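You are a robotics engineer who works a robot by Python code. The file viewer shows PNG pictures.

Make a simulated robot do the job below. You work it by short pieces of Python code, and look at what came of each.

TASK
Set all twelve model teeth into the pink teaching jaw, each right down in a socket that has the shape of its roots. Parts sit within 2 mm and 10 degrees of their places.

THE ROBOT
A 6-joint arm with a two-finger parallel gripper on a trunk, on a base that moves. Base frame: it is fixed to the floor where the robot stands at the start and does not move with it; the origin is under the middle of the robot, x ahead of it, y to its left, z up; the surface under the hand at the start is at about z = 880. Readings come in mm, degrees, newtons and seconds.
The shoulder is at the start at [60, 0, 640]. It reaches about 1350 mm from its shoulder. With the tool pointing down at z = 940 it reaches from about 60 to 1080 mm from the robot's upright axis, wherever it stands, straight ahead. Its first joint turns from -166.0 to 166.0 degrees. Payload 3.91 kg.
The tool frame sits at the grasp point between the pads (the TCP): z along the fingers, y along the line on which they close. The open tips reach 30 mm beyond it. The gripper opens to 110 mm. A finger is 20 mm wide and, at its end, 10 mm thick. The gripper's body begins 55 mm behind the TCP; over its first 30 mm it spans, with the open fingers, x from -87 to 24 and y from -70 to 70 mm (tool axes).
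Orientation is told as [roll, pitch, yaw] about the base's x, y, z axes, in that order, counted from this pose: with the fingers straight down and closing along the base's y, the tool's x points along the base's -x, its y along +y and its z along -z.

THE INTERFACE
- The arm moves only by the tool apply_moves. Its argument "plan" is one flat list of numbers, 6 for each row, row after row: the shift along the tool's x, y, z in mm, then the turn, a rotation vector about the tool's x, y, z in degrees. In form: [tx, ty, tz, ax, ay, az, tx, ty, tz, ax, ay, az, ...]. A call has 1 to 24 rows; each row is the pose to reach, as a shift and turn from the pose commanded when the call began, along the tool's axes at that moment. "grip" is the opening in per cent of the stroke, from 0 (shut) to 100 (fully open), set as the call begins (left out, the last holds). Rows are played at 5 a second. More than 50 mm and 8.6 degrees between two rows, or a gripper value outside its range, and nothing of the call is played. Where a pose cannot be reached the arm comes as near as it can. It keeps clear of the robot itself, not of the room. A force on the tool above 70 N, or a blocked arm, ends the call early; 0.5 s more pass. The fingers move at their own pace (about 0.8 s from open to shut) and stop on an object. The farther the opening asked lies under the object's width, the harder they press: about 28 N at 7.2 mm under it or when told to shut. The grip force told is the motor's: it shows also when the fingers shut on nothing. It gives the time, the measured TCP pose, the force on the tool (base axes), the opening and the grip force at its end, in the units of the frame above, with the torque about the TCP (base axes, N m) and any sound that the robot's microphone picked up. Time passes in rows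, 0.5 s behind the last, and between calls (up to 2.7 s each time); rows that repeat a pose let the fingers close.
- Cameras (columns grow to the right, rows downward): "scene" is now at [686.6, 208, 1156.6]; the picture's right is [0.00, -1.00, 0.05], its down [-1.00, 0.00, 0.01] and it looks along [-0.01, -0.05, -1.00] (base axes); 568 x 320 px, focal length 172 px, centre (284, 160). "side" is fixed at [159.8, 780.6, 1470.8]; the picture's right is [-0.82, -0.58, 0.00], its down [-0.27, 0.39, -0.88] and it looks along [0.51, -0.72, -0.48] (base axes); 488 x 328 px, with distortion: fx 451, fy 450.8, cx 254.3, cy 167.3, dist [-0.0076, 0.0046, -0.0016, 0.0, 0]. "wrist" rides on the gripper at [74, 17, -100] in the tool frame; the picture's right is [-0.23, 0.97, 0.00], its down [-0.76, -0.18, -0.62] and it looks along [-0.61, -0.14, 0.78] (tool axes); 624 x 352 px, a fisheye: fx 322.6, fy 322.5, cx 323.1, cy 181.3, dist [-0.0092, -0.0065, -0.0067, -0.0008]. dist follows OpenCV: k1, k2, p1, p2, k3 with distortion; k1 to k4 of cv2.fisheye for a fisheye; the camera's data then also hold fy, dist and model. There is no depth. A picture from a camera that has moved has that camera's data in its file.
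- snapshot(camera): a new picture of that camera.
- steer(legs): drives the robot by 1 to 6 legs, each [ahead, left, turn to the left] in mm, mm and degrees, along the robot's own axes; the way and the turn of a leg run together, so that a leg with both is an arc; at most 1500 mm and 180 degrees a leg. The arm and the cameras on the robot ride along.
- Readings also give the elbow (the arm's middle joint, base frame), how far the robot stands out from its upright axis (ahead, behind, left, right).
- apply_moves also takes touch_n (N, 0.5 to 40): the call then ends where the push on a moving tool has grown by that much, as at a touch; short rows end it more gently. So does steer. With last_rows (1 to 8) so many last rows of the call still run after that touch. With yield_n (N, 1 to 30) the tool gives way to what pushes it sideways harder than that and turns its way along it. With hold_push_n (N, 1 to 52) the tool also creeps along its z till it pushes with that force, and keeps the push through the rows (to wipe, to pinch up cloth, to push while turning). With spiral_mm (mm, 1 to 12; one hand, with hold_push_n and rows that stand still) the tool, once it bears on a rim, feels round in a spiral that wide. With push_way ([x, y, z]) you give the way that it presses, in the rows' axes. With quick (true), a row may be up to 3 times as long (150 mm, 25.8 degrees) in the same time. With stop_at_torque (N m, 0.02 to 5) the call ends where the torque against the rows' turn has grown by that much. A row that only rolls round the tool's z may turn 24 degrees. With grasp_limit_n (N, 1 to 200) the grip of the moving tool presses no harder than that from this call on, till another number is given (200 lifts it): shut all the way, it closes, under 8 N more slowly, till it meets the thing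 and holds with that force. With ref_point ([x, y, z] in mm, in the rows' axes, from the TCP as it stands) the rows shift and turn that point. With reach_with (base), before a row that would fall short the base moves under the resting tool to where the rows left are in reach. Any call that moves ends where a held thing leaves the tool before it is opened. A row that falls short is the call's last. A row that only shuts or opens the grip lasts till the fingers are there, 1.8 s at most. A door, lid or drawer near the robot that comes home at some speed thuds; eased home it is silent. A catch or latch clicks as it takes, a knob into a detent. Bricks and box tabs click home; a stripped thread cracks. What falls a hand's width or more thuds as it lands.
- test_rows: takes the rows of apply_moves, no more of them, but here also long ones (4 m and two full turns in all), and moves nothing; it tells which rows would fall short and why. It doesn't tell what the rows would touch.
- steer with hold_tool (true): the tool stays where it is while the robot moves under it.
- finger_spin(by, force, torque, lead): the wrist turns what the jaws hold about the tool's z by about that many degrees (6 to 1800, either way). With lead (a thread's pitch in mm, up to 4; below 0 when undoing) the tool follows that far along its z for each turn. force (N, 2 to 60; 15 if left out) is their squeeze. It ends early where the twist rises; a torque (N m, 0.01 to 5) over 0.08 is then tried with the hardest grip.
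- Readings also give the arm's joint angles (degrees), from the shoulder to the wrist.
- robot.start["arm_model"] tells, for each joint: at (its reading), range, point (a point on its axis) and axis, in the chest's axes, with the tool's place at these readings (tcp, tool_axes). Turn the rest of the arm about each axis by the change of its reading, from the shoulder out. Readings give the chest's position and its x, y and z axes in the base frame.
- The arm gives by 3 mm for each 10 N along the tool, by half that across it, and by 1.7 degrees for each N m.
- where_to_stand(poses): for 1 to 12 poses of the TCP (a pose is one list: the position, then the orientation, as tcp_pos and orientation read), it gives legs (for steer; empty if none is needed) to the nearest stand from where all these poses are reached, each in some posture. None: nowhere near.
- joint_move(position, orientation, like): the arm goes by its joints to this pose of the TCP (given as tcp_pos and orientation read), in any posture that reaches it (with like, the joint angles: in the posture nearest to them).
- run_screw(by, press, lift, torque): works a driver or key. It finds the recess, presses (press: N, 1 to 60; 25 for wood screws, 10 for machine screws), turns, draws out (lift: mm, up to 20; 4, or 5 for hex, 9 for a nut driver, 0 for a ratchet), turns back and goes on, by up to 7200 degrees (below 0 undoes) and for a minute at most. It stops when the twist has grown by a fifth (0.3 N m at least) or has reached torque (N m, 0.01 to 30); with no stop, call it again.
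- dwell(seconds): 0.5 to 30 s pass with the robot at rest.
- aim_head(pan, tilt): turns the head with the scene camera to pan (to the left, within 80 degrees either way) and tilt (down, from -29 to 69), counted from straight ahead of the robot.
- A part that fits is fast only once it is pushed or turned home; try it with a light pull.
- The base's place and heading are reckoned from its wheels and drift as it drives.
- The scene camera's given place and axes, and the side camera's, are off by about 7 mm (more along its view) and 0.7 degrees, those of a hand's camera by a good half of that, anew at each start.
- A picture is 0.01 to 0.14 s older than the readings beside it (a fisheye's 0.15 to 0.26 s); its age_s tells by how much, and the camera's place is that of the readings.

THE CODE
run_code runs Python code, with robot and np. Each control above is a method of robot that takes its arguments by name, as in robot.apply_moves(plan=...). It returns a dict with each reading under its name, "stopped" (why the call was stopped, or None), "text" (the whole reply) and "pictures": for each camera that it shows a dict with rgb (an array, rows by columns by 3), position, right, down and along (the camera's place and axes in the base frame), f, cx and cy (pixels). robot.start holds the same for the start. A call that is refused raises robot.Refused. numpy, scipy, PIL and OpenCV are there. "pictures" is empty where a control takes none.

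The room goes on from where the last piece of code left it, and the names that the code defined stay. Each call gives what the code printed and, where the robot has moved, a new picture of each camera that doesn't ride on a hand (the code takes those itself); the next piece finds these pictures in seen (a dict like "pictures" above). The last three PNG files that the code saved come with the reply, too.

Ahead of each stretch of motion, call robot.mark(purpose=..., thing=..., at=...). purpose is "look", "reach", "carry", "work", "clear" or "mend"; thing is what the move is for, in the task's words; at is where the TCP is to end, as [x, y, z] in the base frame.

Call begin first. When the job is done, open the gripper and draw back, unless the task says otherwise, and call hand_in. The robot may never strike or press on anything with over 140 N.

Request:
begin()

```text
The code runs in /workdir/runs/start0.
clock: 0.0
tcp_pos: [577.2, 213.0, 1125.0]
orientation: [0.0, -0.1, -0.1]
contact_force: [-0.7, 0.7, 0.1]
torque: [0.02, 0.04, 0.0]
opening: 109.9
grip_force: 0.0
joint angles: [-22.4, -2.9, 0.0, 87.5, 0.0, 95.3, 22.4]
elbow: [73.9, 3.4, 1234.7]
robot x, y, heading: [-0.5, -0.8, -0.3]
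stands out: [704.0, 305.0, 305.0, 305.0]
chest position: [62.4, 0.6, 639.8]
chest axes: [[1.0, 0.0, -0.0026], [0.0, 1.0, -0.0007], [0.0026, 0.0007, 1.0]]
head pan, tilt: [-2.8, 0.6]
at 0 s; pictures: scene, side
```

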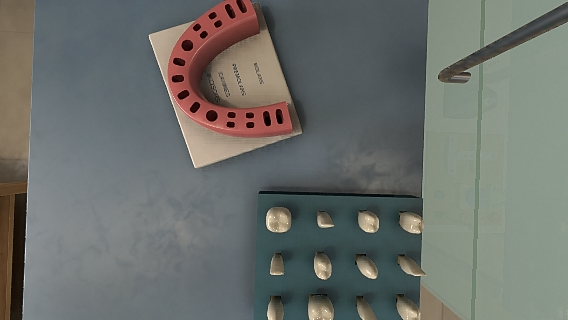

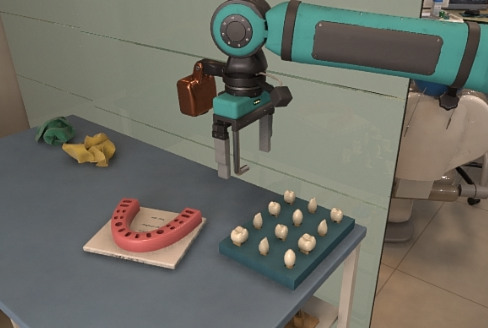

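```python
import cv2, os, json
from PIL import Image
print(robot.start.keys())
for k,v in robot.start.items():
    if k not in('pictures',): print(k, v)
for k,p in robot.start['pictures'].items():
    print(k,{a:b for a,b in p.items() if a!='rgb'})
def save(img,name,s=1,box=None):
    if box is not None:
        img=img[box[1]:box[3],box[0]:box[2]]
    if s!=1: img=cv2.resize(img,None,fx=s,fy=s,interpolation=cv2.INTER_CUBIC)
    Image.fromarray(img).save(name)
r=robot.snapshot(camera='wrist')
print(r['text'])
w0=r['pictures']['wrist']
print({a:b for a,b in w0.items() if a!='rgb'})
s0=robot.start['pictures']['scene']; d0=robot.start['pictures']['side']
save(w0['rgb'],'w0.png',2); save(s0['rgb'],'s0.png',3); save(d0['rgb'],'d0.png',3)
```

```text
dict_keys(['stopped', 'text', 'clock', 'tcp_pos', 'orientation', 'contact_force', 'torque', 'opening', 'grip_force', 'joint angles', 'elbow', 'robot x, y, heading', 'stands out', 'chest position', 'chest axes', 'head pan, tilt', 'pictures', 'arm_model'])
stopped None
text clock: 0.0
tcp_pos: [577.2, 213.0, 1125.0]
orientation: [0.0, -0.1, -0.1]
contact_force: [-0.7, 0.7, 0.1]
torque: [0.02, 0.04, 0.0]
opening: 109.9
grip_force: 0.0
joint angles: [-22.4, -2.9, 0.0, 87.5, 0.0, 95.3, 22.4]
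elbow: [73.9, 3.4, 1234.7]
robot x, y, heading: [-0.5, -0.8, -0.3]
stands out: [704.0, 305.0, 305.0, 305.0]
chest position: [62.4, 0.6, 639.8]
chest axes: [[1.0, 0.0, -0.0026], [0.0, 1.0, -0.0007], [0.0026, 0.0007, 1.0]]
head pan, tilt: [-2.8, 0.6]
clock 0.0
tcp_pos [577.2, 213.0, 1125.0]
orientation [0.0, -0.1, -0.1]
contact_force [-0.7, 0.7, 0.1]
torque [0.02, 0.04, 0.0]
opening 109.9
grip_force 0.0
joint angles [-22.4, -2.9, 0.0, 87.5, 0.0, 95.3, 22.4]
elbow [73.9, 3.4, 1234.7]
robot x, y, heading [-0.5, -0.8, -0.3]
stands out [704.0, 305.0, 305.0, 305.0]
chest position [62.4, 0.6, 639.8]
chest axes [[1.0, 0.0, -0.0026], [0.0, 1.0, -0.0007], [0.0026, 0.0007, 1.0]]
head pan, tilt [-2.8, 0.6]
arm_model {'at': [-22.39, -2.94, 0.0, 87.52, -0.04, 95.28, 22.36], 'range': [[-164.0, 164.0], [-84.0, 118.0], [0.0, 0.0], [2.0, 147.0], [-164.0, 164.0], [-115.0, 115.0], [-172.0, 172.0]], 'point': [[-1.3, -0.3, -149.3], [-1.7, -0.4, 0.7], [-10.6, -4.0, 178.3], [11.4, 5.2, 595.1], [168.3, 69.9, 658.1], [510.8, 210.9, 694.2], [511.1, 211.0, 624.2]], 'axis': [[0.0026, 0.0007, -1.0], [-0.3809, 0.9246, -0.0004], [0.0, 0.0, 0.0], [-0.3809, 0.9246, -0.0004], [0.9202, 0.3791, 0.097], [-0.3808, 0.9247, -0.0011], [0.0051, 0.0009, -1.0]], 'slides': [False, False, False, False, False, False, False], 'tcp': [511.8, 211.1, 489.2], 'tool_axes': [[-1.0, -0.0003, -0.0051], [-0.0003, 1.0, 0.0009], [0.0051, 0.0009, -1.0]]}
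scene {'position': array([ 686.6,  208. , 1156.6]), 'right': array([ 3.000e-04, -9.988e-01,  4.910e-02]), 'down': array([-9.999e-01,  2.000e-04,  1.080e-02]), 'along': array([-0.0108, -0.0491, -0.9987]), 'f': 171.6, 'cx': 284.0, 'cy': 160.0, 'age_s': 0.043}
wrist {'position': array([ 503.8,  230.1, 1225.2]), 'right': array([0.2279, 0.9737, 0.0015]), 'down': array([ 0.7615, -0.1792,  0.6228]), 'along': array([ 0.6067, -0.1408, -0.7824]), 'f': 322.6, 'cx': 323.1, 'cy': 181.3, 'fy': 322.5, 'dist': array([-0.0092, -0.0065, -0.0067, -0.0008]), 'model': 'fisheye', 'age_s': 0.173}
side {'position': array([ 159.8,  780.6, 1470.8]), 'right': array([-0.817 , -0.5766,  0.    ]), 'down': array([-0.274 ,  0.3883, -0.8799]), 'along': array([ 0.5074, -0.7189, -0.4752]), 'f': 451.0, 'cx': 254.3, 'cy': 167.3, 'fy': 450.8, 'dist': array([-0.0076,  0.0046, -0.0016,  0.    ,  0.    ]), 'model': 'radial', 'age_s': 0.094}
taken
{'position': array([ 503.8,  230.1, 1225.2]), 'right': array([0.2279, 0.9737, 0.0015]), 'down': array([ 0.7615, -0.1792,  0.6228]), 'along': array([ 0.6067, -0.1408, -0.7824]), 'f': 322.6, 'cx': 323.1, 'cy': 181.3, 'fy': 322.5, 'dist': array([-0.0092, -0.0065, -0.0067, -0.0008]), 'model': 'fisheye', 'age_s': 0.173}
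at 0 s; pictures: w0.png, s0.png, d0.png
```

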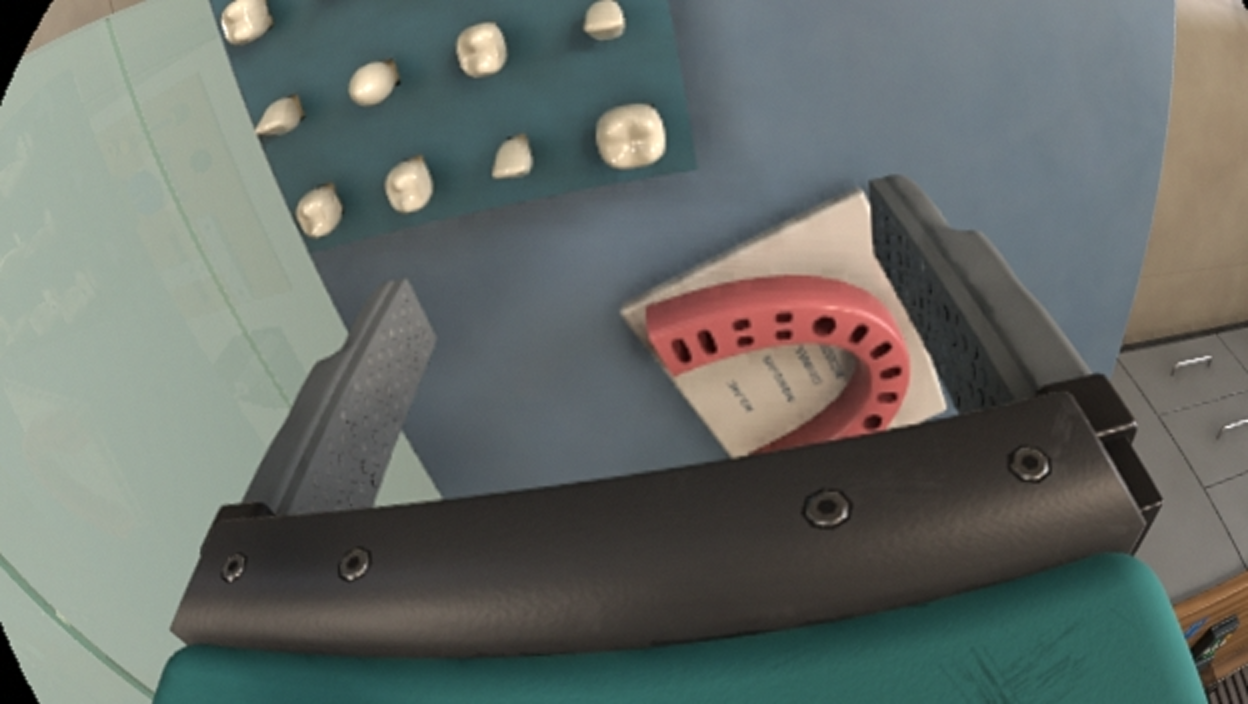

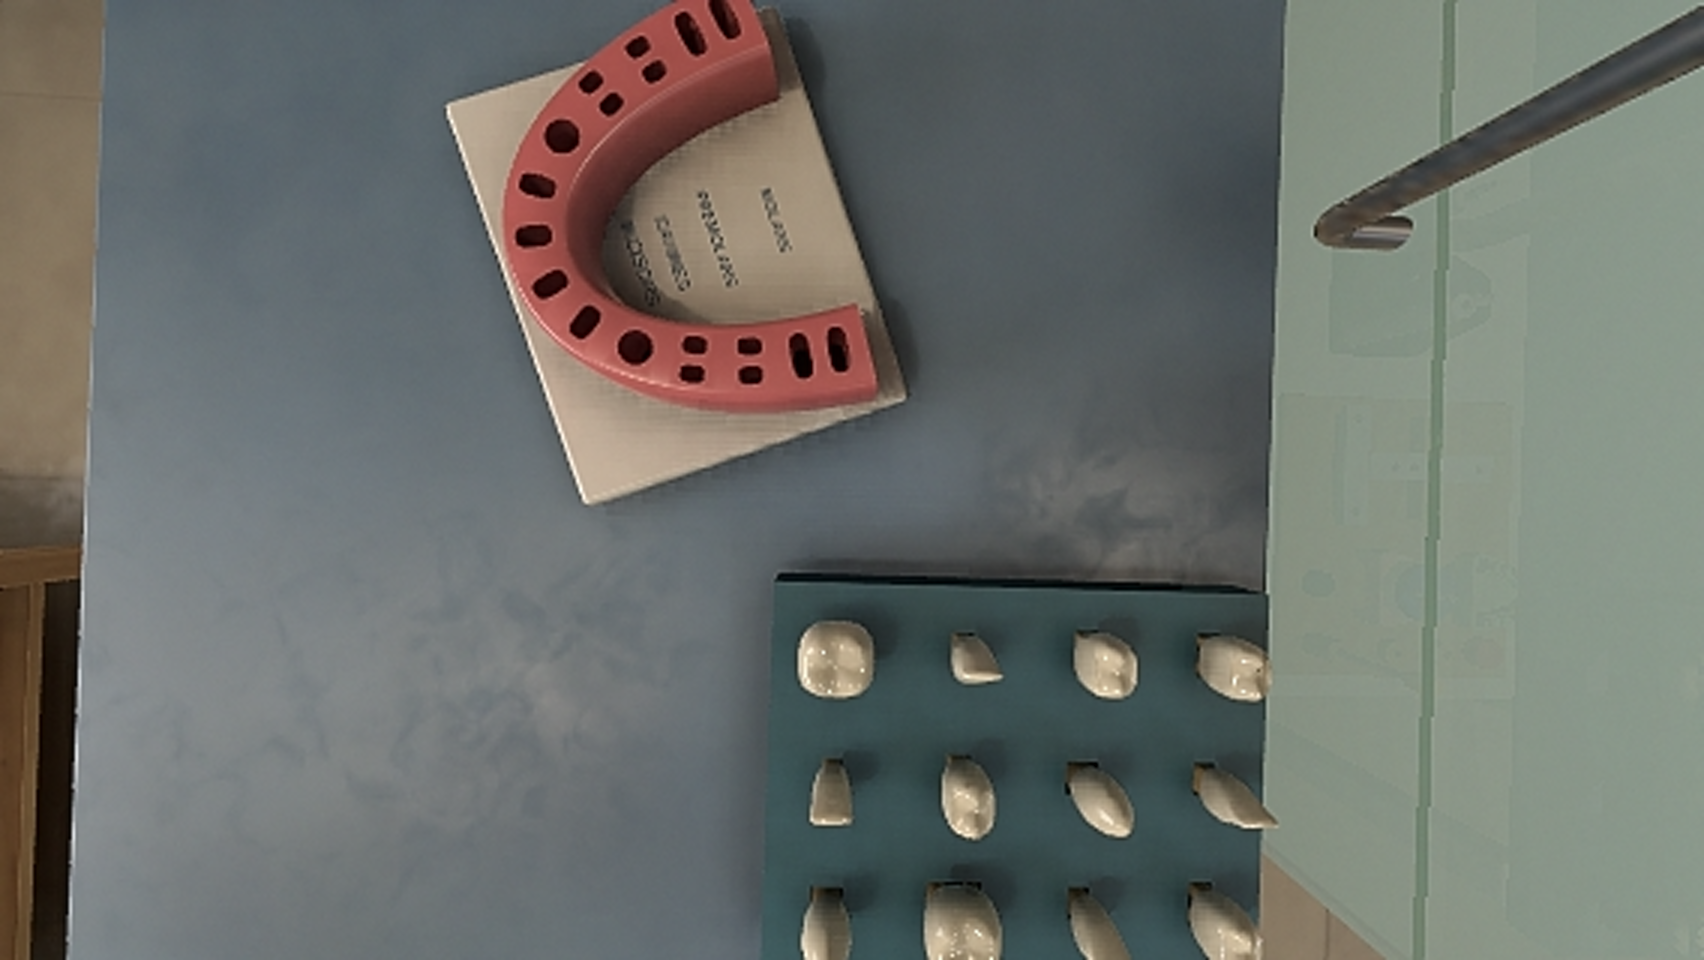

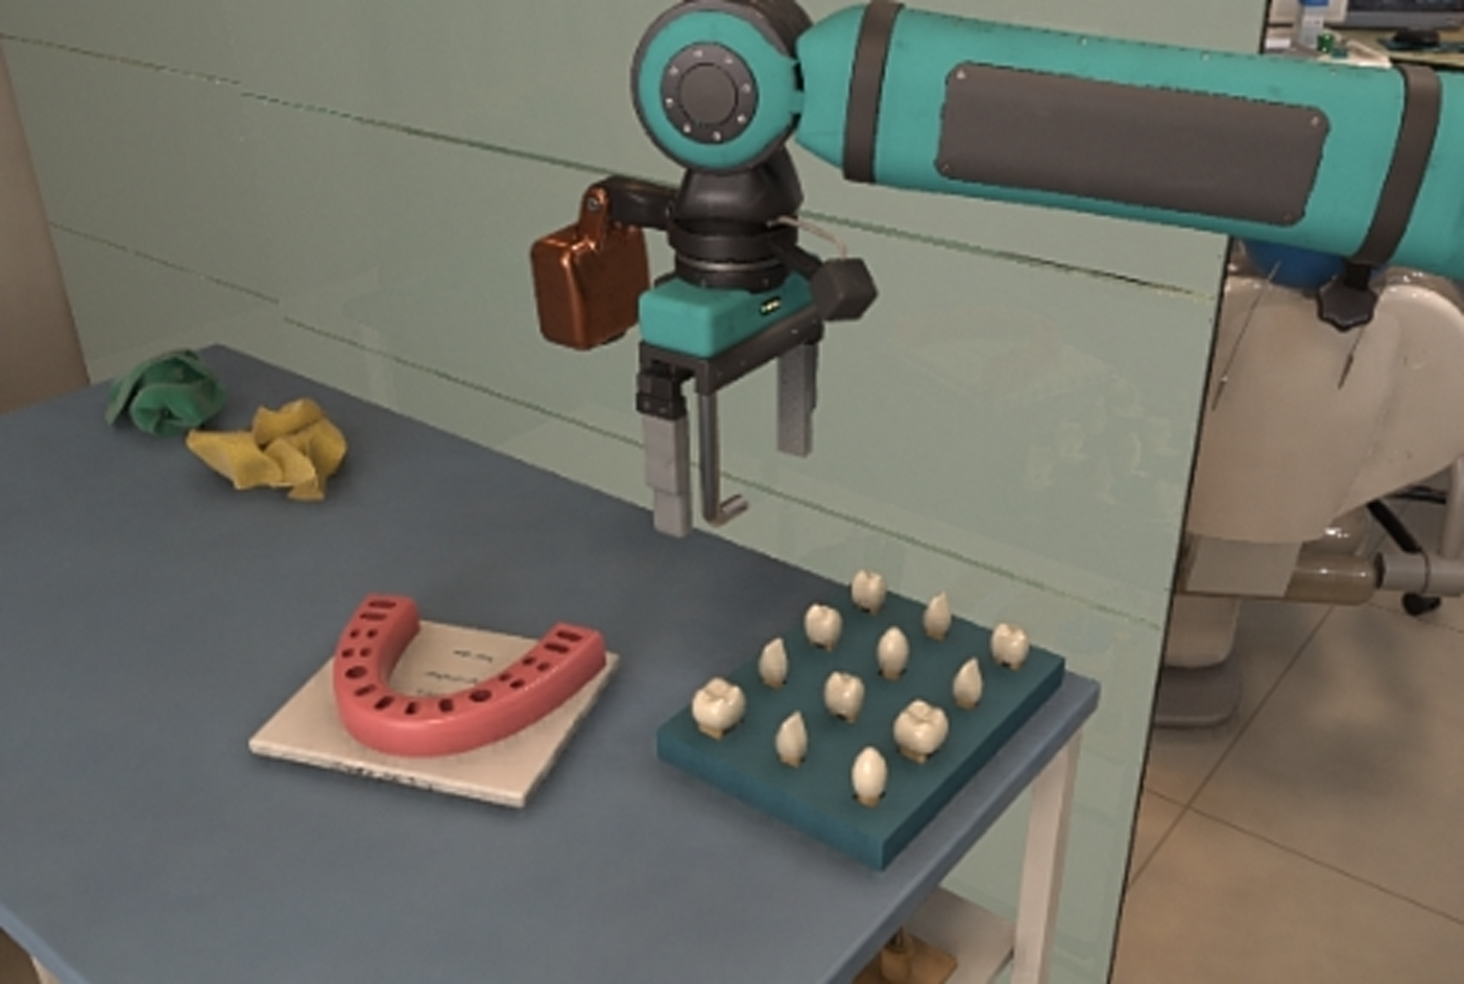

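```python
from scipy.spatial.transform import Rotation as Rot
from scipy.optimize import least_squares
np.set_printoptions(precision=2,suppress=True,linewidth=160)
def camR(p):
    M=np.array([p['right'],p['down'],p['along']],float).T
    u,s,vt=np.linalg.svd(M); return u@vt
def proj_c(p,Xc):
    Xc=np.atleast_2d(Xc); x=Xc[:,0]; y=Xc[:,1]; z=Xc[:,2]
    fx=p['f']; fy=p.get('fy',fx); m=p.get('model')
    if m=='fisheye':
        r=np.hypot(x,y)+1e-12; th=np.arctan2(r,z); k=p['dist']
        td=th*(1+k[0]*th**2+k[1]*th**4+k[2]*th**6+k[3]*th**8)
        a=x/r*td; b=y/r*td
    else:
        a=x/z; b=y/z
        if m=='radial':
            k1,k2,p1,p2,k3=p['dist']; r2=a*a+b*b; f=1+k1*r2+k2*r2*r2+k3*r2**3
            a,b=a*f+2*p1*a*b+p2*(r2+2*a*a), b*f+p1*(r2+2*b*b)+2*p2*a*b
    return np.stack([fx*a+p['cx'],fy*b+p['cy']],1)
def proj(p,X):
    return proj_c(p,(np.atleast_2d(X)-p['position'])@camR(p))
def ray_c(p,uv):
    uv=np.atleast_2d(np.array(uv,float)); fx=p['f']; fy=p.get('fy',fx); m=p.get('model')
    a=(uv[:,0]-p['cx'])/fx; b=(uv[:,1]-p['cy'])/fy
    if m=='fisheye':
        td=np.hypot(a,b)+1e-12; th=td.copy(); k=p['dist']
        for i in range(30): th=td/(1+k[0]*th**2+k[1]*th**4+k[2]*th**6+k[3]*th**8)
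        d=np.stack([a/td*np.sin(th),b/td*np.sin(th),np.cos(th)],1)
    else:
        if m=='radial':
            K=np.array([[fx,0,p['cx']],[0,fy,p['cy']],[0,0,1]])
            q=cv2.undistortPoints(uv.reshape(-1,1,2),K,np.array(p['dist'],float)).reshape(-1,2); a,b=q.T
        d=np.stack([a,b,np.ones_like(a)],1); d/=np.linalg.norm(d,axis=1,keepdims=True)
    return d
def ray(p,uv): return ray_c(p,uv)@camR(p).T
def onz(p,uv,z):
    d=ray(p,uv); t=(z-p['position'][2])/d[:,2]; return p['position']+d*t[:,None]
def tri(obs):
    A=np.zeros((3,3)); b=np.zeros(3)
    for p,uv in obs:
        d=ray(p,uv)[0]; M=np.eye(3)-np.outer(d,d); A+=M; b+=M@p['position']
    X=np.linalg.solve(A,b); return X,[np.round(proj(p,X)[0]-uv,1) for p,uv in obs]
def U(u,v,s): return np.array([(u+.5)/s-.5,(v+.5)/s-.5])
# wall's vertical edge
def vplane(p,a,b):
    n=np.cross(ray(p,a)[0],ray(p,b)[0]); n/=np.linalg.norm(n); return n,n@p['position']
n1,c1=vplane(s0,U(1264,855,3),U(1395,958,3)); n2,c2=vplane(d0,U(1262,0,3),U(1110,984,3))
print(n1,n2)
for z in (600,900,1200): print(z,np.linalg.solve(np.array([n1[:2],n2[:2]]),[c1-n1[2]*z,c2-n2[2]*z]))
print('table corner',onz(d0,U(1100,683,3),880), onz(d0,U(215,345,3),880))
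print('table edge',onz(s0,[U(1286,0,3),U(1266,590,3),U(105,0,3),U(68,950,3)],880))
print('plate corner', tri([(s0,U(587,502,3)),(d0,U(524,797,3)),(w0,U(862,190,2))]))
print('plate corner', tri([(s0,U(906,397,3)),(d0,U(619,654,3)),(w0,U(622,312,2))]))
print('canine hole', tri([(s0,U(635,347,3)),(d0,U(481,695,3)),(w0,U(824,325,2))]))
print('canine hole2', tri([(s0,U(562,136,3)),(d0,U(357,672,3)),(w0,U(873,422,2))]))
print('tray corner', tri([(s0,U(776,582,3)),(d0,U(657,735,3)),(w0,U(696,168,2))]))
print('molar', tri([(s0,U(836,665,3)),(d0,U(718,692,3)),(w0,U(631,140,2))]))
print('premolar far', tri([(s0,U(1250,675,3)),(d0,U(868,577,3)),(w0,U(315,215,2))]))
print('rod', tri([(s0,U(1325,232,3)),(d0,U(712,520,3))]),tri([(s0,U(1408,232,3)),(d0,U(743,503,3))]))
save(d0['rgb'],'a.png',8,(210,175,375,295)); save(s0['rgb'],'b.png',8,(250,185,435,320)); save(w0['rgb'],'c.png',6,(100,0,355,130))
```

```text
[-0.78  0.62  0.06] [ 0.96  0.28 -0.01]
600 [ 402.98 -100.64]
900 [ 411.41 -116.87]
1200 [ 419.84 -133.1 ]
table corner [[426.62 -27.37 880.  ]] [[1540.82  -59.72  880.  ]]
table edge [[950.69 -46.26 880.  ]
 [622.36 -37.76 880.  ]
 [922.96 567.   880.  ]
 [446.79 591.3  880.  ]]
plate corner (array([670.3 , 322.72, 894.82]), [array([3.2, 2. ]), array([-0. ,  0.7]), array([3.5, 3.3])])
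plate corner (array([724.36, 165.57, 892.86]), [array([1.4, 1.7]), array([0.4, 1.3]), array([1.9, 3.6])])
canine hole (array([739.76, 287.86, 924.17]), [array([3.9, 2.7]), array([0.2, 0.8]), array([4. , 3.7])])
canine hole2 (array([829.43, 318.08, 924.5 ]), [array([4.4, 4.1]), array([0.1, 0.4]), array([3.2, 3.3])])
tray corner (array([633.66, 230.73, 902.88]), [array([1.8, 0.4]), array([0.8, 0.4]), array([3.4, 1.5])])
molar (array([602.39, 202.72, 933.34]), [array([1.3, 1.3]), array([1., 1.]), array([2.9, 3.5])])
premolar far (array([595.27,  22.86, 935.  ]), [array([-3.3,  1.3]), array([1.2, 0.9]), array([-1.1,  6. ])])
rod (array([833.93, -91.52, 858.29]), [array([-0.3, -0.1]), array([ 0.2, -0.1])]) (array([ 838.71, -149.65,  851.11]), [array([-2. , -0.1]), array([ 0.7, -0.7])])
at 0 s; pictures: a.png, b.png, c.png
```

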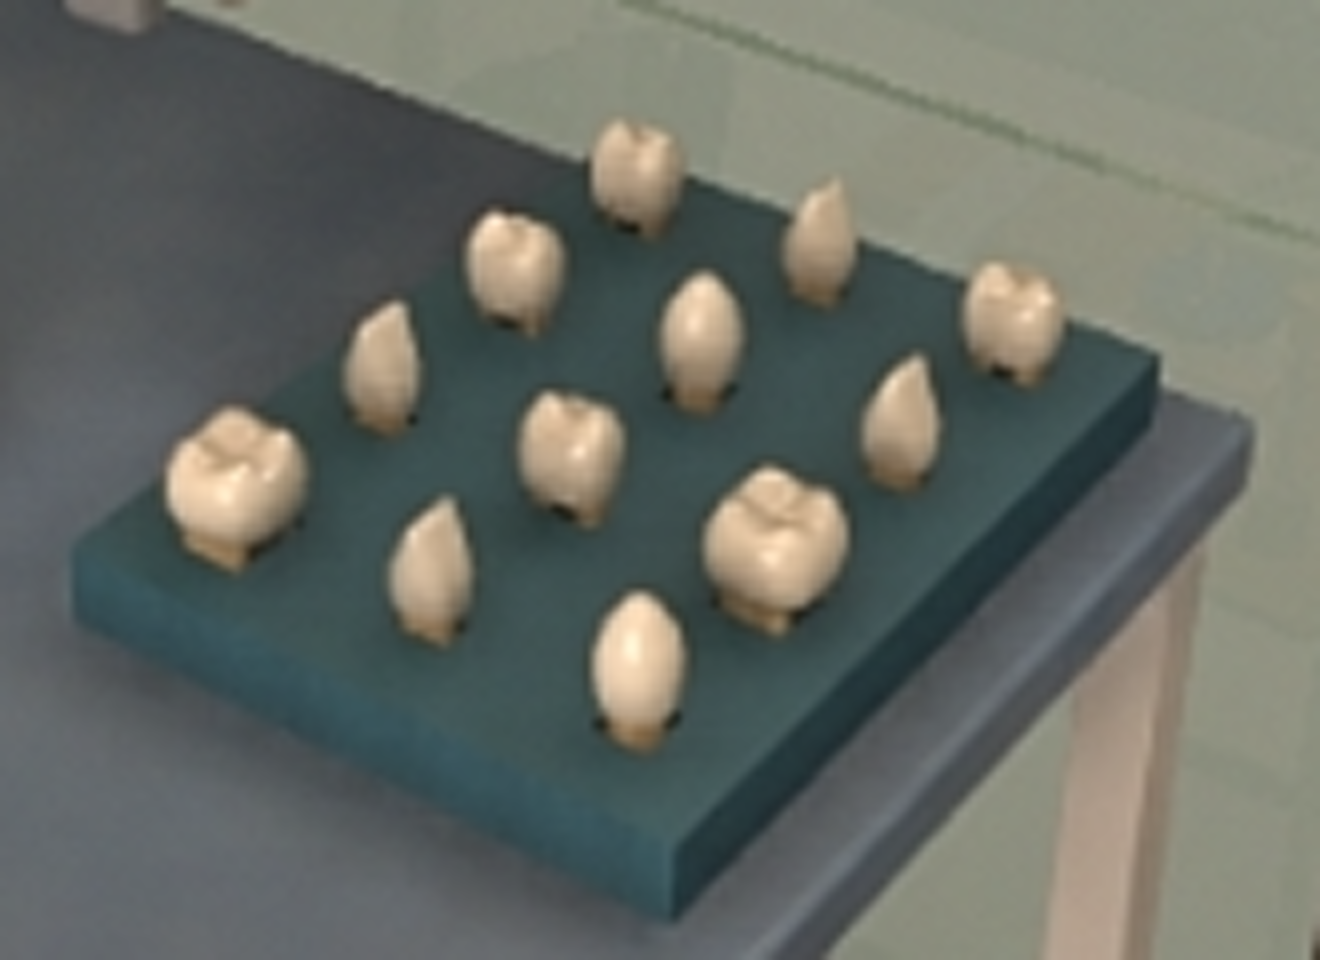

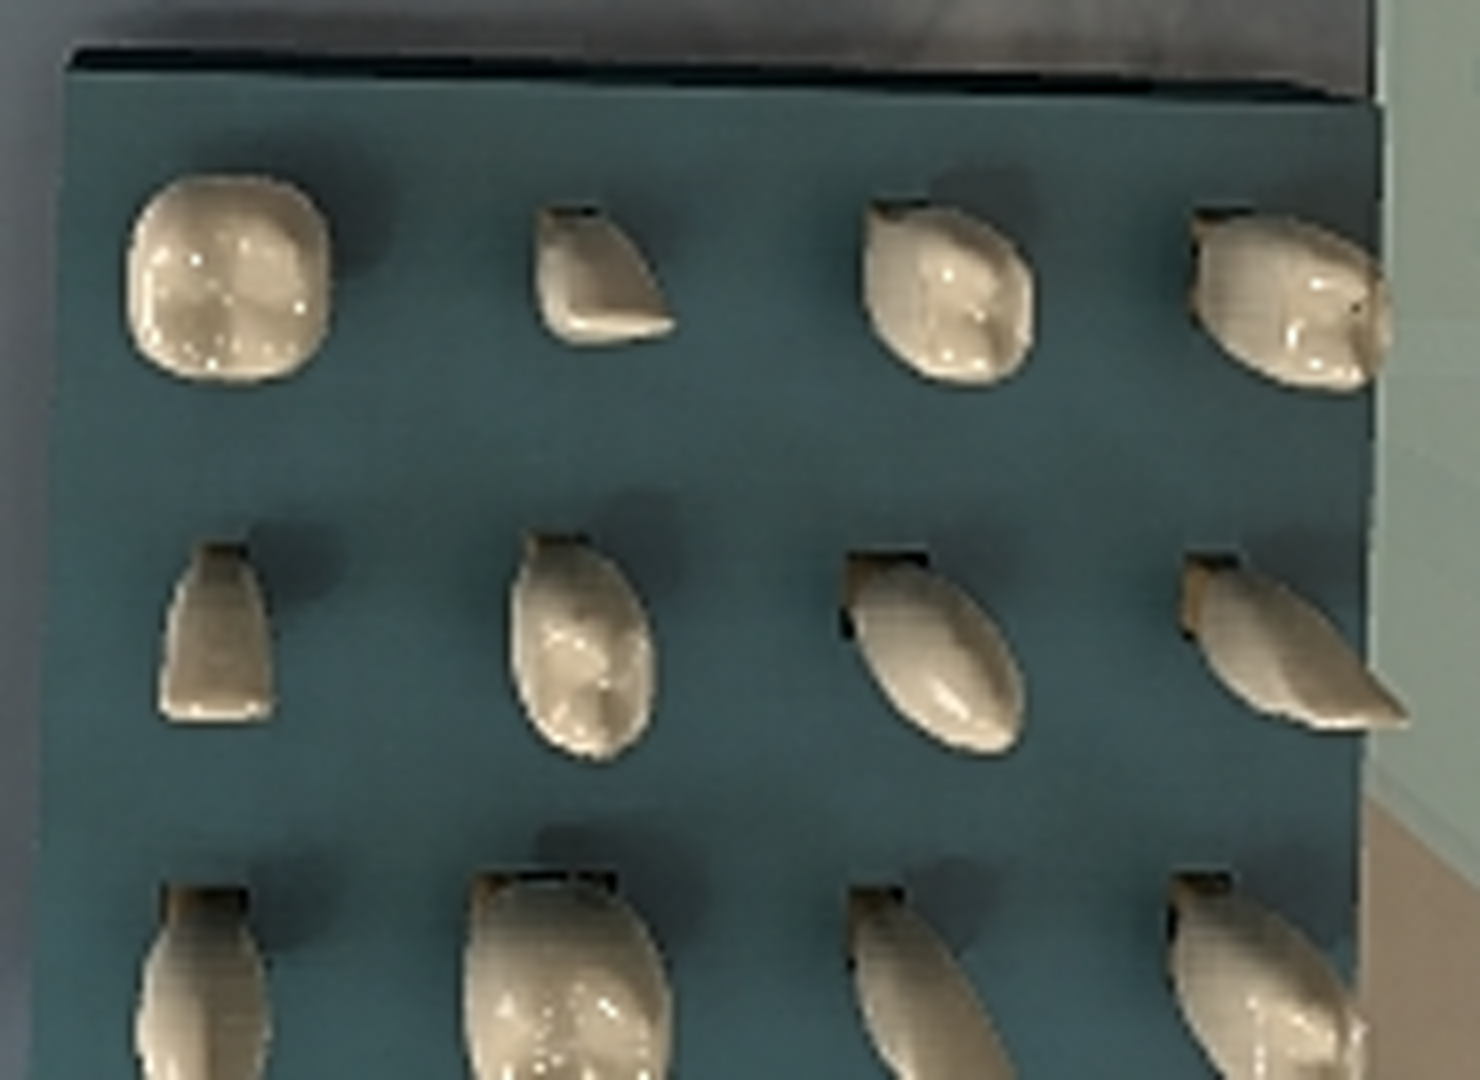

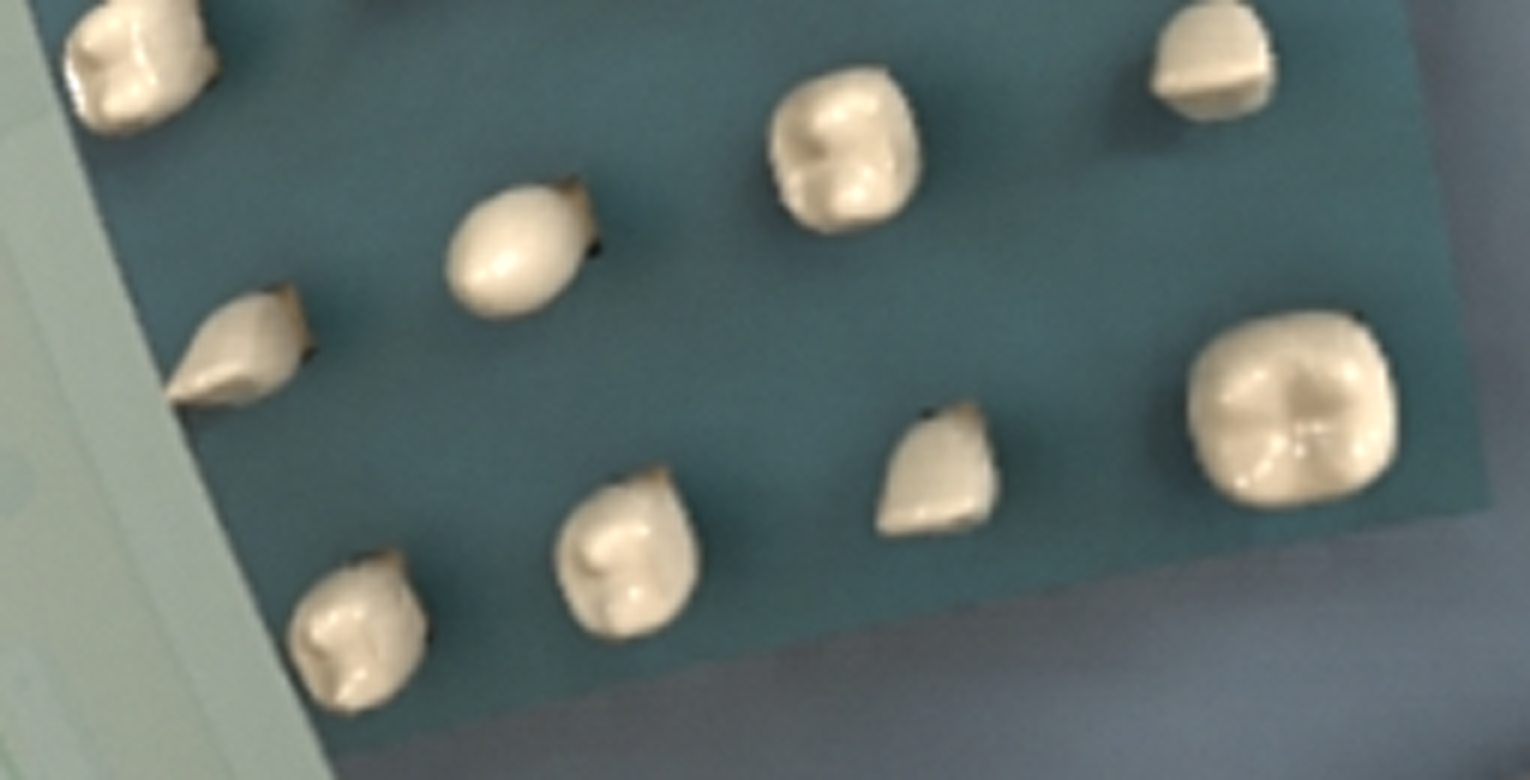

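```python
R0=np.diag([-1.,1,-1])
def Rtool(o): return Rot.from_euler('xyz',o,degrees=True).as_matrix()@R0
print(r.keys())
Rt=Rtool(robot.start['orientation']); tp=np.array(robot.start['tcp_pos'])
print(robot.start['orientation'],robot.start['tcp_pos'])
np.set_printoptions(precision=4)
print(Rt.T@(w0['position']-tp)); print((Rt.T@camR(w0)).T)
np.set_printoptions(precision=2)
def crop(img,box,s,pts=None,lines=None,grid=0,gam=1):
    x0,y0,x1,y1=[int(v) for v in box]
    pad=400; big=cv2.copyMakeBorder(img,pad,pad,pad,pad,cv2.BORDER_CONSTANT)
    im=cv2.resize(big[y0+pad:y1+pad,x0+pad:x1+pad],None,fx=s,fy=s,interpolation=cv2.INTER_CUBIC).copy()
    if gam!=1: im=(255*(im/255.)**gam).astype(np.uint8)
    T=lambda q:(np.array(q,float)-[x0,y0]+.5)*s-.5
    if grid:
        for x in range((x0//grid+1)*grid,x1,grid):
            u=int(round(T([x,0])[0])); cv2.line(im,(u,0),(u,8),(255,255,0),1); cv2.putText(im,str(x),(u-12,20),0,.4,(255,255,0),1)
        for y in range((y0//grid+1)*grid,y1,grid):
            v=int(round(T([0,y])[1])); cv2.line(im,(0,v),(8,v),(255,255,0),1); cv2.putText(im,str(y),(10,v+4),0,.4,(255,255,0),1)
    if pts is not None:
        for q in pts:
            c=T(q); cv2.circle(im,(int(round(c[0]*16)),int(round(c[1]*16))),24,(0,255,0),-1,cv2.LINE_AA,4)
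    if lines is not None:
        for L in lines:
            cv2.polylines(im,[np.round(T(L)*16).astype(np.int32)],False,(0,255,255),1,cv2.LINE_AA,4)
    return im
def put(im,name): Image.fromarray(im).save(name)
P=np.array([[x,y,30] for y in(-65,-55,55,65) for x in(-10,10)],float)
uv=proj(w0,tp+P@Rt.T); print(np.c_[P,uv])
put(crop(w0['rgb'],(90,125,240,275),7,uv,grid=10),'a.png'); put(crop(w0['rgb'],(420,70,570,220),7,uv,grid=10),'b.png')
put(crop(w0['rgb'],(305,120,475,235),8,grid=10),'c.png')
```

```text
dict_keys(['stopped', 'text', 'taken', 'pictures'])
[0.0, -0.1, -0.1] [577.2, 213.0, 1125.0]
[  73.2547   16.9719 -100.328 ]
[[-0.2262  0.9741 -0.0011]
 [-0.763  -0.1779 -0.6215]
 [-0.6056 -0.1397  0.7834]]
[[-10.   -65.    30.   208.09 175.86]
 [ 10.   -65.    30.   192.19 145.13]
 [-10.   -55.    30.   224.4  172.33]
 [ 10.   -55.    30.   209.03 140.66]
 [-10.    55.    30.   438.74 131.01]
 [ 10.    55.    30.   436.9   93.54]
 [-10.    65.    30.   457.74 127.8 ]
 [ 10.    65.    30.   457.15  90.54]]
at 0 s; pictures: a.png, b.png, c.png
```

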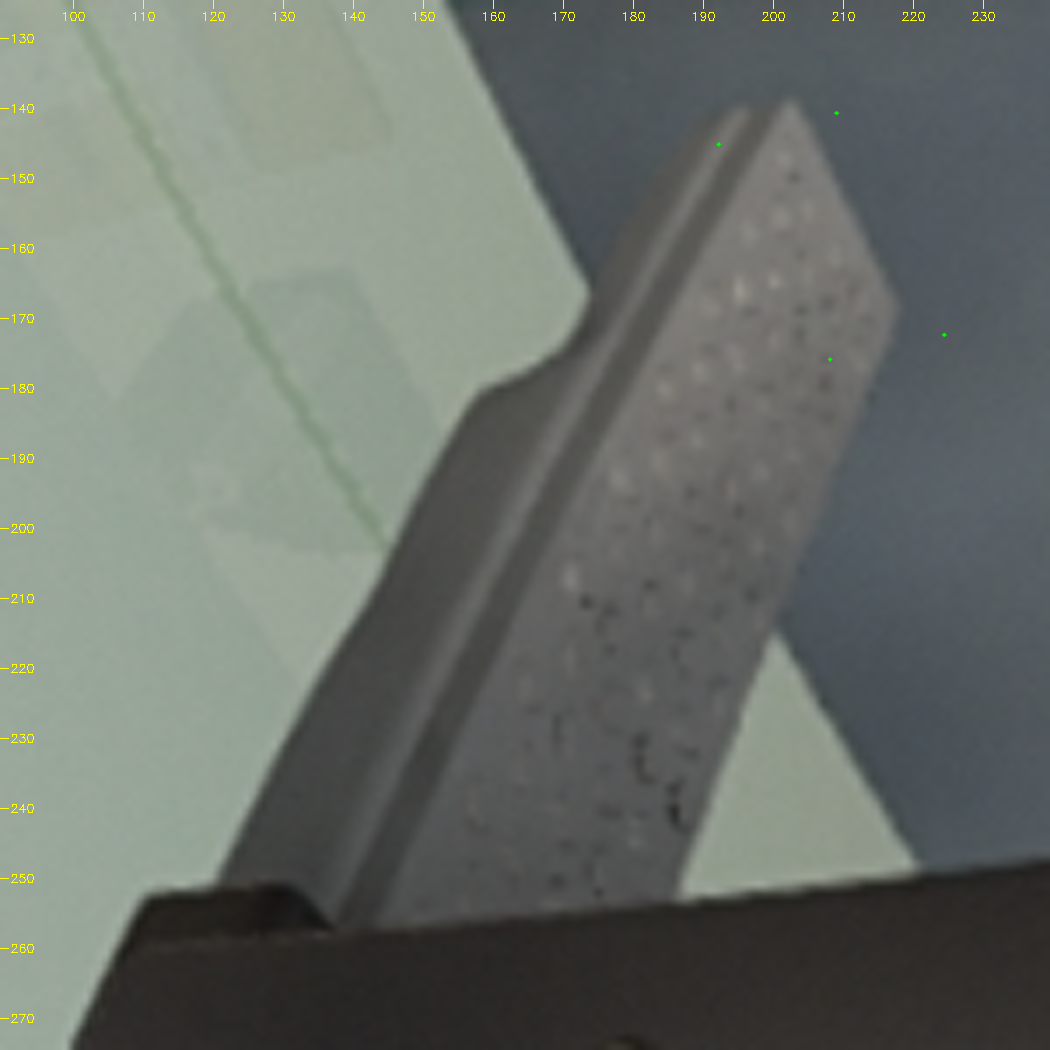

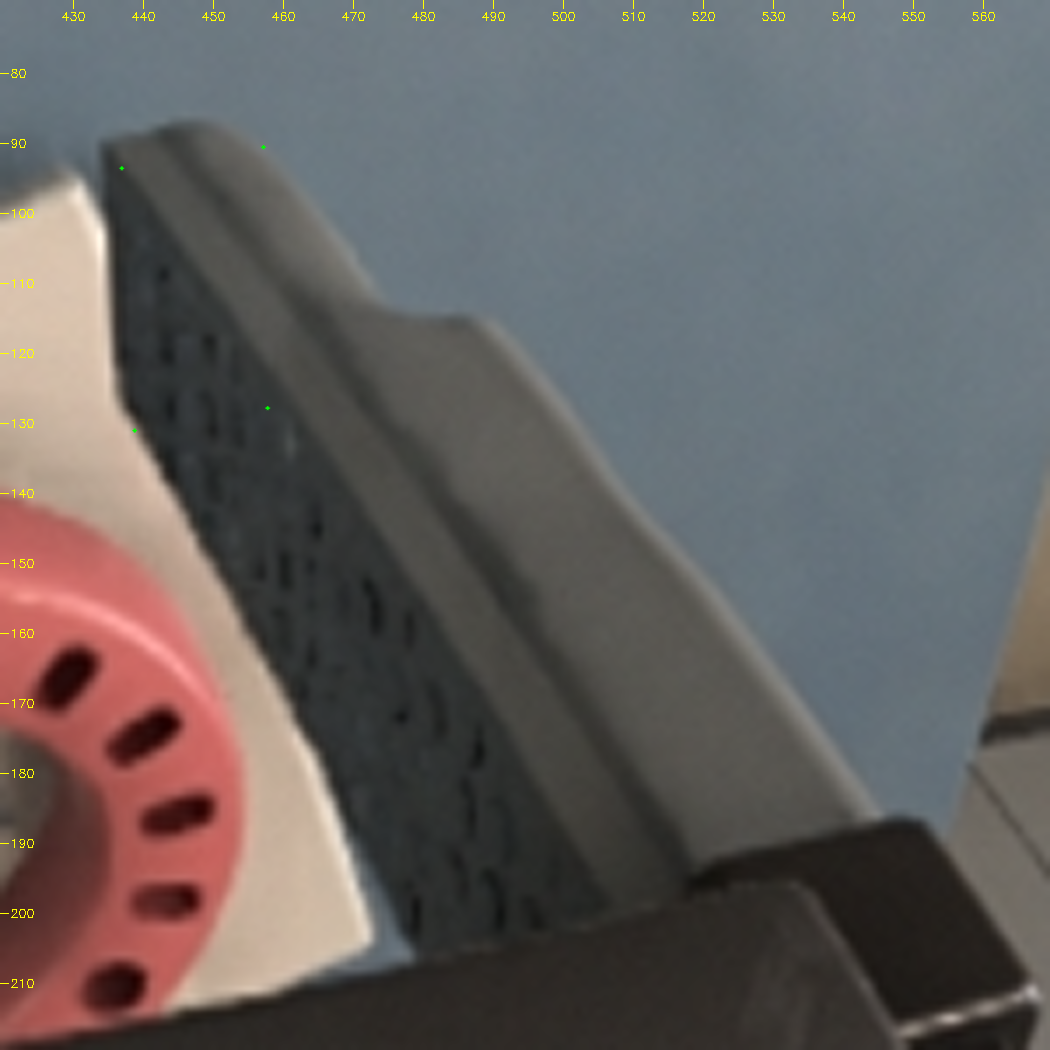

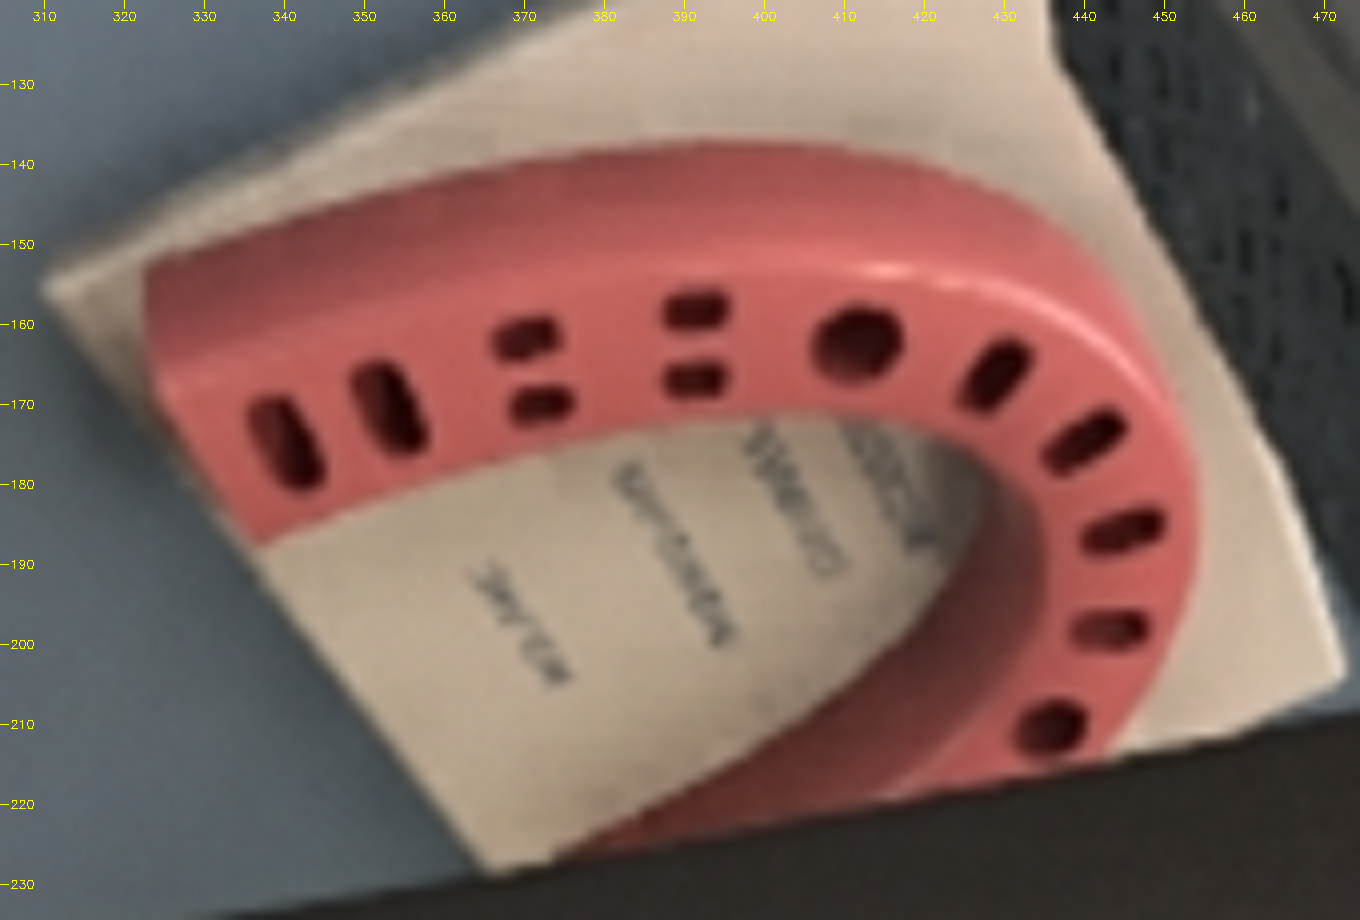

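```python
LOG=[]
def rec(res,tag,snap=True):
    e=dict(tag=tag,p=np.array(res['tcp_pos'],float),o=np.array(res['orientation'],float),open=res['opening'],F=np.array(res['contact_force']),res=res)
    e['R']=Rtool(e['o'])
    if snap: e['w']=robot.snapshot(camera='wrist')['pictures']['wrist']
    LOG.append(e); return e
e0=rec(robot.start,'start',False); e0['w']=w0
CMD=dict(p=e0['p'].copy(),R=Rtool([0,0,0]))
def rows_for(poses):
    out=[]
    for p,R in poses:
        out+=list(CMD['R'].T@(np.array(p)-CMD['p']))+list(Rot.from_matrix(CMD['R'].T@R).as_rotvec(degrees=True))
    return [float(v) for v in out]
def prof(n,a=0.25):
    t=np.linspace(0,1,2001); v=np.minimum(1,np.minimum(t,1-t)/a); s=np.cumsum(v); s=(s-s[0])/(s[-1]-s[0])
    return np.interp(np.arange(1,n+1)/n,t,s)
def line(p1,R1,step=42,ang=8.2,nmin=2):
    p0,Ra=CMD['p'],CMD['R']; rv=Rot.from_matrix(Ra.T@R1).as_rotvec(); p1=np.array(p1,float)
    for n in range(nmin,25):
        s=prof(n); d=np.diff(np.r_[0,s]).max()
        if d*np.linalg.norm(p1-p0)<=step and d*np.degrees(np.linalg.norm(rv))<=ang: break
    return [(p0+(p1-p0)*k,Ra@Rot.from_rotvec(rv*k).as_matrix()) for k in s]
def play(poses,tag,**kw):
    res=robot.apply_moves(plan=rows_for(poses),**kw)
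    CMD['p'],CMD['R']=np.array(poses[-1][0],float),poses[-1][1]
    e=rec(res,tag); e['cmd']=(CMD['p'].copy(),CMD['R'].copy())
    print(len(LOG)-1,tag,'t',res['clock'],'stop',res['stopped'],'cmd',CMD['p'],'tcp',e['p'],e['o'],'F',e['F'],'T',res['torque'],'open',e['open'],'gf',res['grip_force'])
    return e
tgt=[600,143,1005]
ps=line(tgt,Rtool([0,0,88.7])); print(len(ps)); print(robot.test_rows(plan=rows_for(ps))['text'])
robot.mark(purpose='reach',thing='model tooth (incisor)',at=tgt)
e=play(ps,'pre1',grip=33); print(e['res']['text']); print(e['res']['pictures'].keys())
save(e['w']['rgb'],'a.png',2.5)
np.set_printoptions(precision=4)
print(e['R'].T@(e['w']['position']-e['p'])); print((e['R'].T@camR(e['w'])).T)
np.set_printoptions(precision=2)
```

```text
15
every row is in reach
1 pre1 t 4.3 stop None cmd [ 600.  143. 1005.] tcp [ 599.   143.4 1006.3] [ 0.1  0.  88.7] F [-0.7 -1.  -0.1] T [-0.01, 0.02, 0.0] open 36.1 gf 0.0
clock: 4.3
tcp_pos: [599.0, 143.4, 1006.3]
orientation: [0.1, 0.0, 88.7]
contact_force: [-0.7, -1.0, -0.1]
torque: [-0.01, 0.02, 0.0]
opening: 36.1
grip_force: 0.0
joint angles: [-14.9, -3.8, 0.0, 100.9, -0.1, 82.9, -73.7]
elbow: [66.8, 4.7, 1234.2]
joints allow a turn about the tool's z of: [240.0, -90.0]
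robot x, y, heading: [-0.5, -0.8, -0.3]
stands out: [656.0, 305.0, 305.0, 305.0]
chest position: [62.3, 0.5, 639.8]
chest axes: [[1.0, 0.0, -0.0026], [0.0, 1.0, -0.0004], [0.0026, 0.0004, 1.0]]
head pan, tilt: [-2.8, 0.6]
dict_keys([])
[ 74.0008  16.9979 -98.7705]
[[-0.2296  0.9733 -0.0003]
 [-0.7623 -0.1801 -0.6216]
 [-0.6051 -0.1425  0.7833]]
at 4 s; pictures: scene, side, a.png
```

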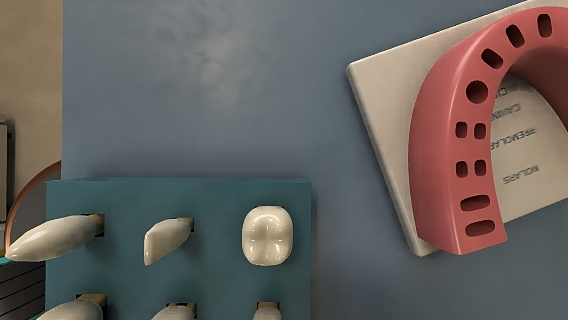

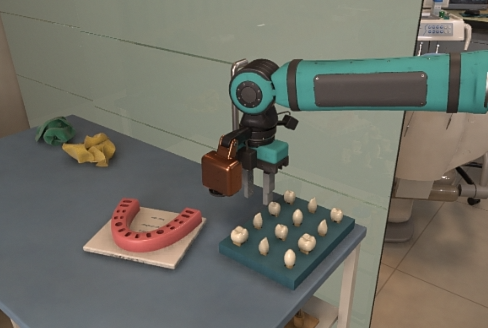

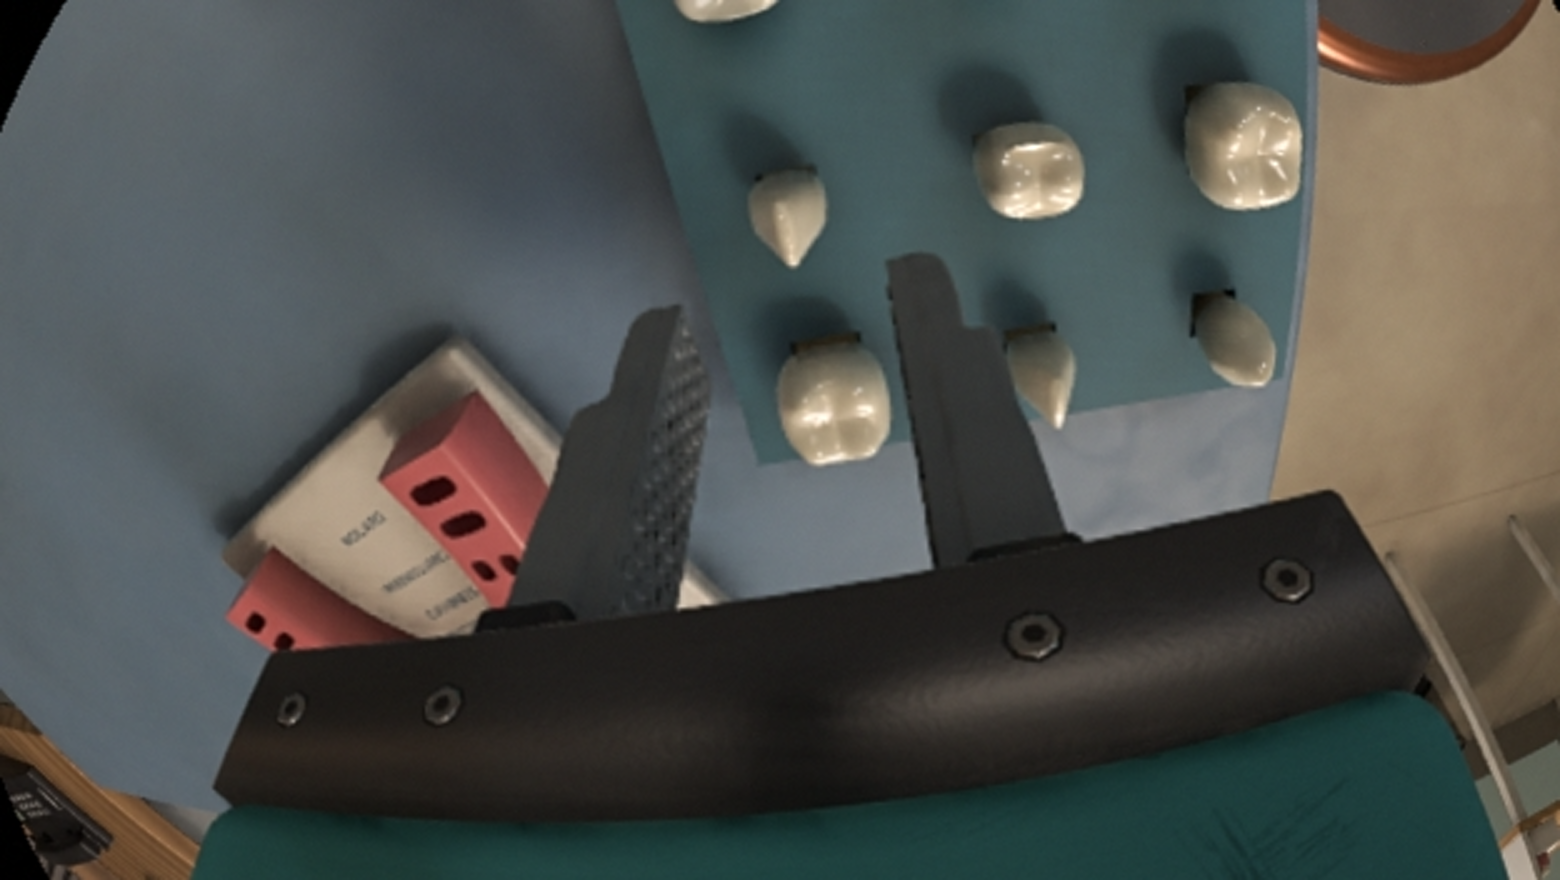

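```python
LOG[0]['s']=s0; LOG[0]['d']=d0
LOG[1]['s']=seen['scene']; LOG[1]['d']=seen['side']
def rel(e):
    np.set_printoptions(precision=4)
    w,s=e['w'],e['s']
    print(e['tag'],'w in tool',e['R'].T@(w['position']-e['p']),'s in tool',e['R'].T@(s['position']-e['p']),'s in w',camR(w).T@(s['position']-w['position']),Rot.from_matrix(camR(w).T@camR(s)).as_rotvec(degrees=True), w['position'],s['position'])
    np.set_printoptions(precision=2)
rel(LOG[0]); rel(LOG[1])
def rec(res,tag,snap=True):
    e=dict(tag=tag,p=np.array(res['tcp_pos'],float),o=np.array(res['orientation'],float),open=res['opening'],F=np.array(res['contact_force']),res=res)
    e['R']=Rtool(e['o'])
    if snap:
        e['w']=robot.snapshot(camera='wrist')['pictures']['wrist']
        e['s']=robot.snapshot(camera='scene')['pictures']['scene']
    LOG.append(e); return e
robot.mark(purpose='look',thing='model teeth',at=[600,143,1005])
res=robot.aim_head(pan=0,tilt=34); print(res['text'])
e=rec(res,'aim'); e['cmd']=(CMD['p'].copy(),CMD['R'].copy()); rel(e)
save(e['s']['rgb'],'a.png',3); save(LOG[1]['s']['rgb'],'b.png',3)
```

```text
start w in tool [  73.2547   16.9719 -100.328 ] s in tool [-109.4635   -4.8091  -31.409 ] s in w [ 20.0388 100.4486 167.6864] [  2.2671 -55.3655 157.1025] [ 503.8  230.1 1225.2] [ 686.6  208.  1156.6]
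pre1 w in tool [ 74.0008  16.9979 -98.7705] s in tool [-108.2491   -5.2916  -30.9093] s in w [ 20.1344 100.7605 166.6101] [  2.4082 -55.4103 157.136 ] [ 580.5   69.8 1105.1] [ 606.8  251.5 1037.2]
clock: 5.7
tcp_pos: [599.1, 143.4, 1006.2]
orientation: [0.1, 0.0, 88.7]
contact_force: [-0.3, -0.3, -0.5]
torque: [0.02, 0.02, -0.02]
opening: 36.1
grip_force: 0.0
joint angles: [-14.9, -3.8, 0.0, 100.9, -0.1, 82.9, -73.7]
elbow: [66.8, 4.7, 1234.2]
robot x, y, heading: [-0.5, -0.8, -0.3]
stands out: [656.0, 305.0, 305.0, 305.0]
chest position: [62.4, 0.5, 639.8]
chest axes: [[1.0, 0.0, -0.0026], [0.0, 1.0, -0.0005], [0.0026, 0.0005, 1.0]]
head pan, tilt: [-0.4, 30.7]
cut short: leg 1
aim w in tool [ 74.0008  16.9979 -98.7705] s in tool [-55.6401  -1.0818 -32.2019] s in w [ 12.144   60.7077 133.162 ] [  0.7788 -94.7424 137.3142] [ 580.6   69.8 1105. ] [ 601.5  199.  1038.4]
at 6 s; pictures: scene, side, a.png, b.png
```

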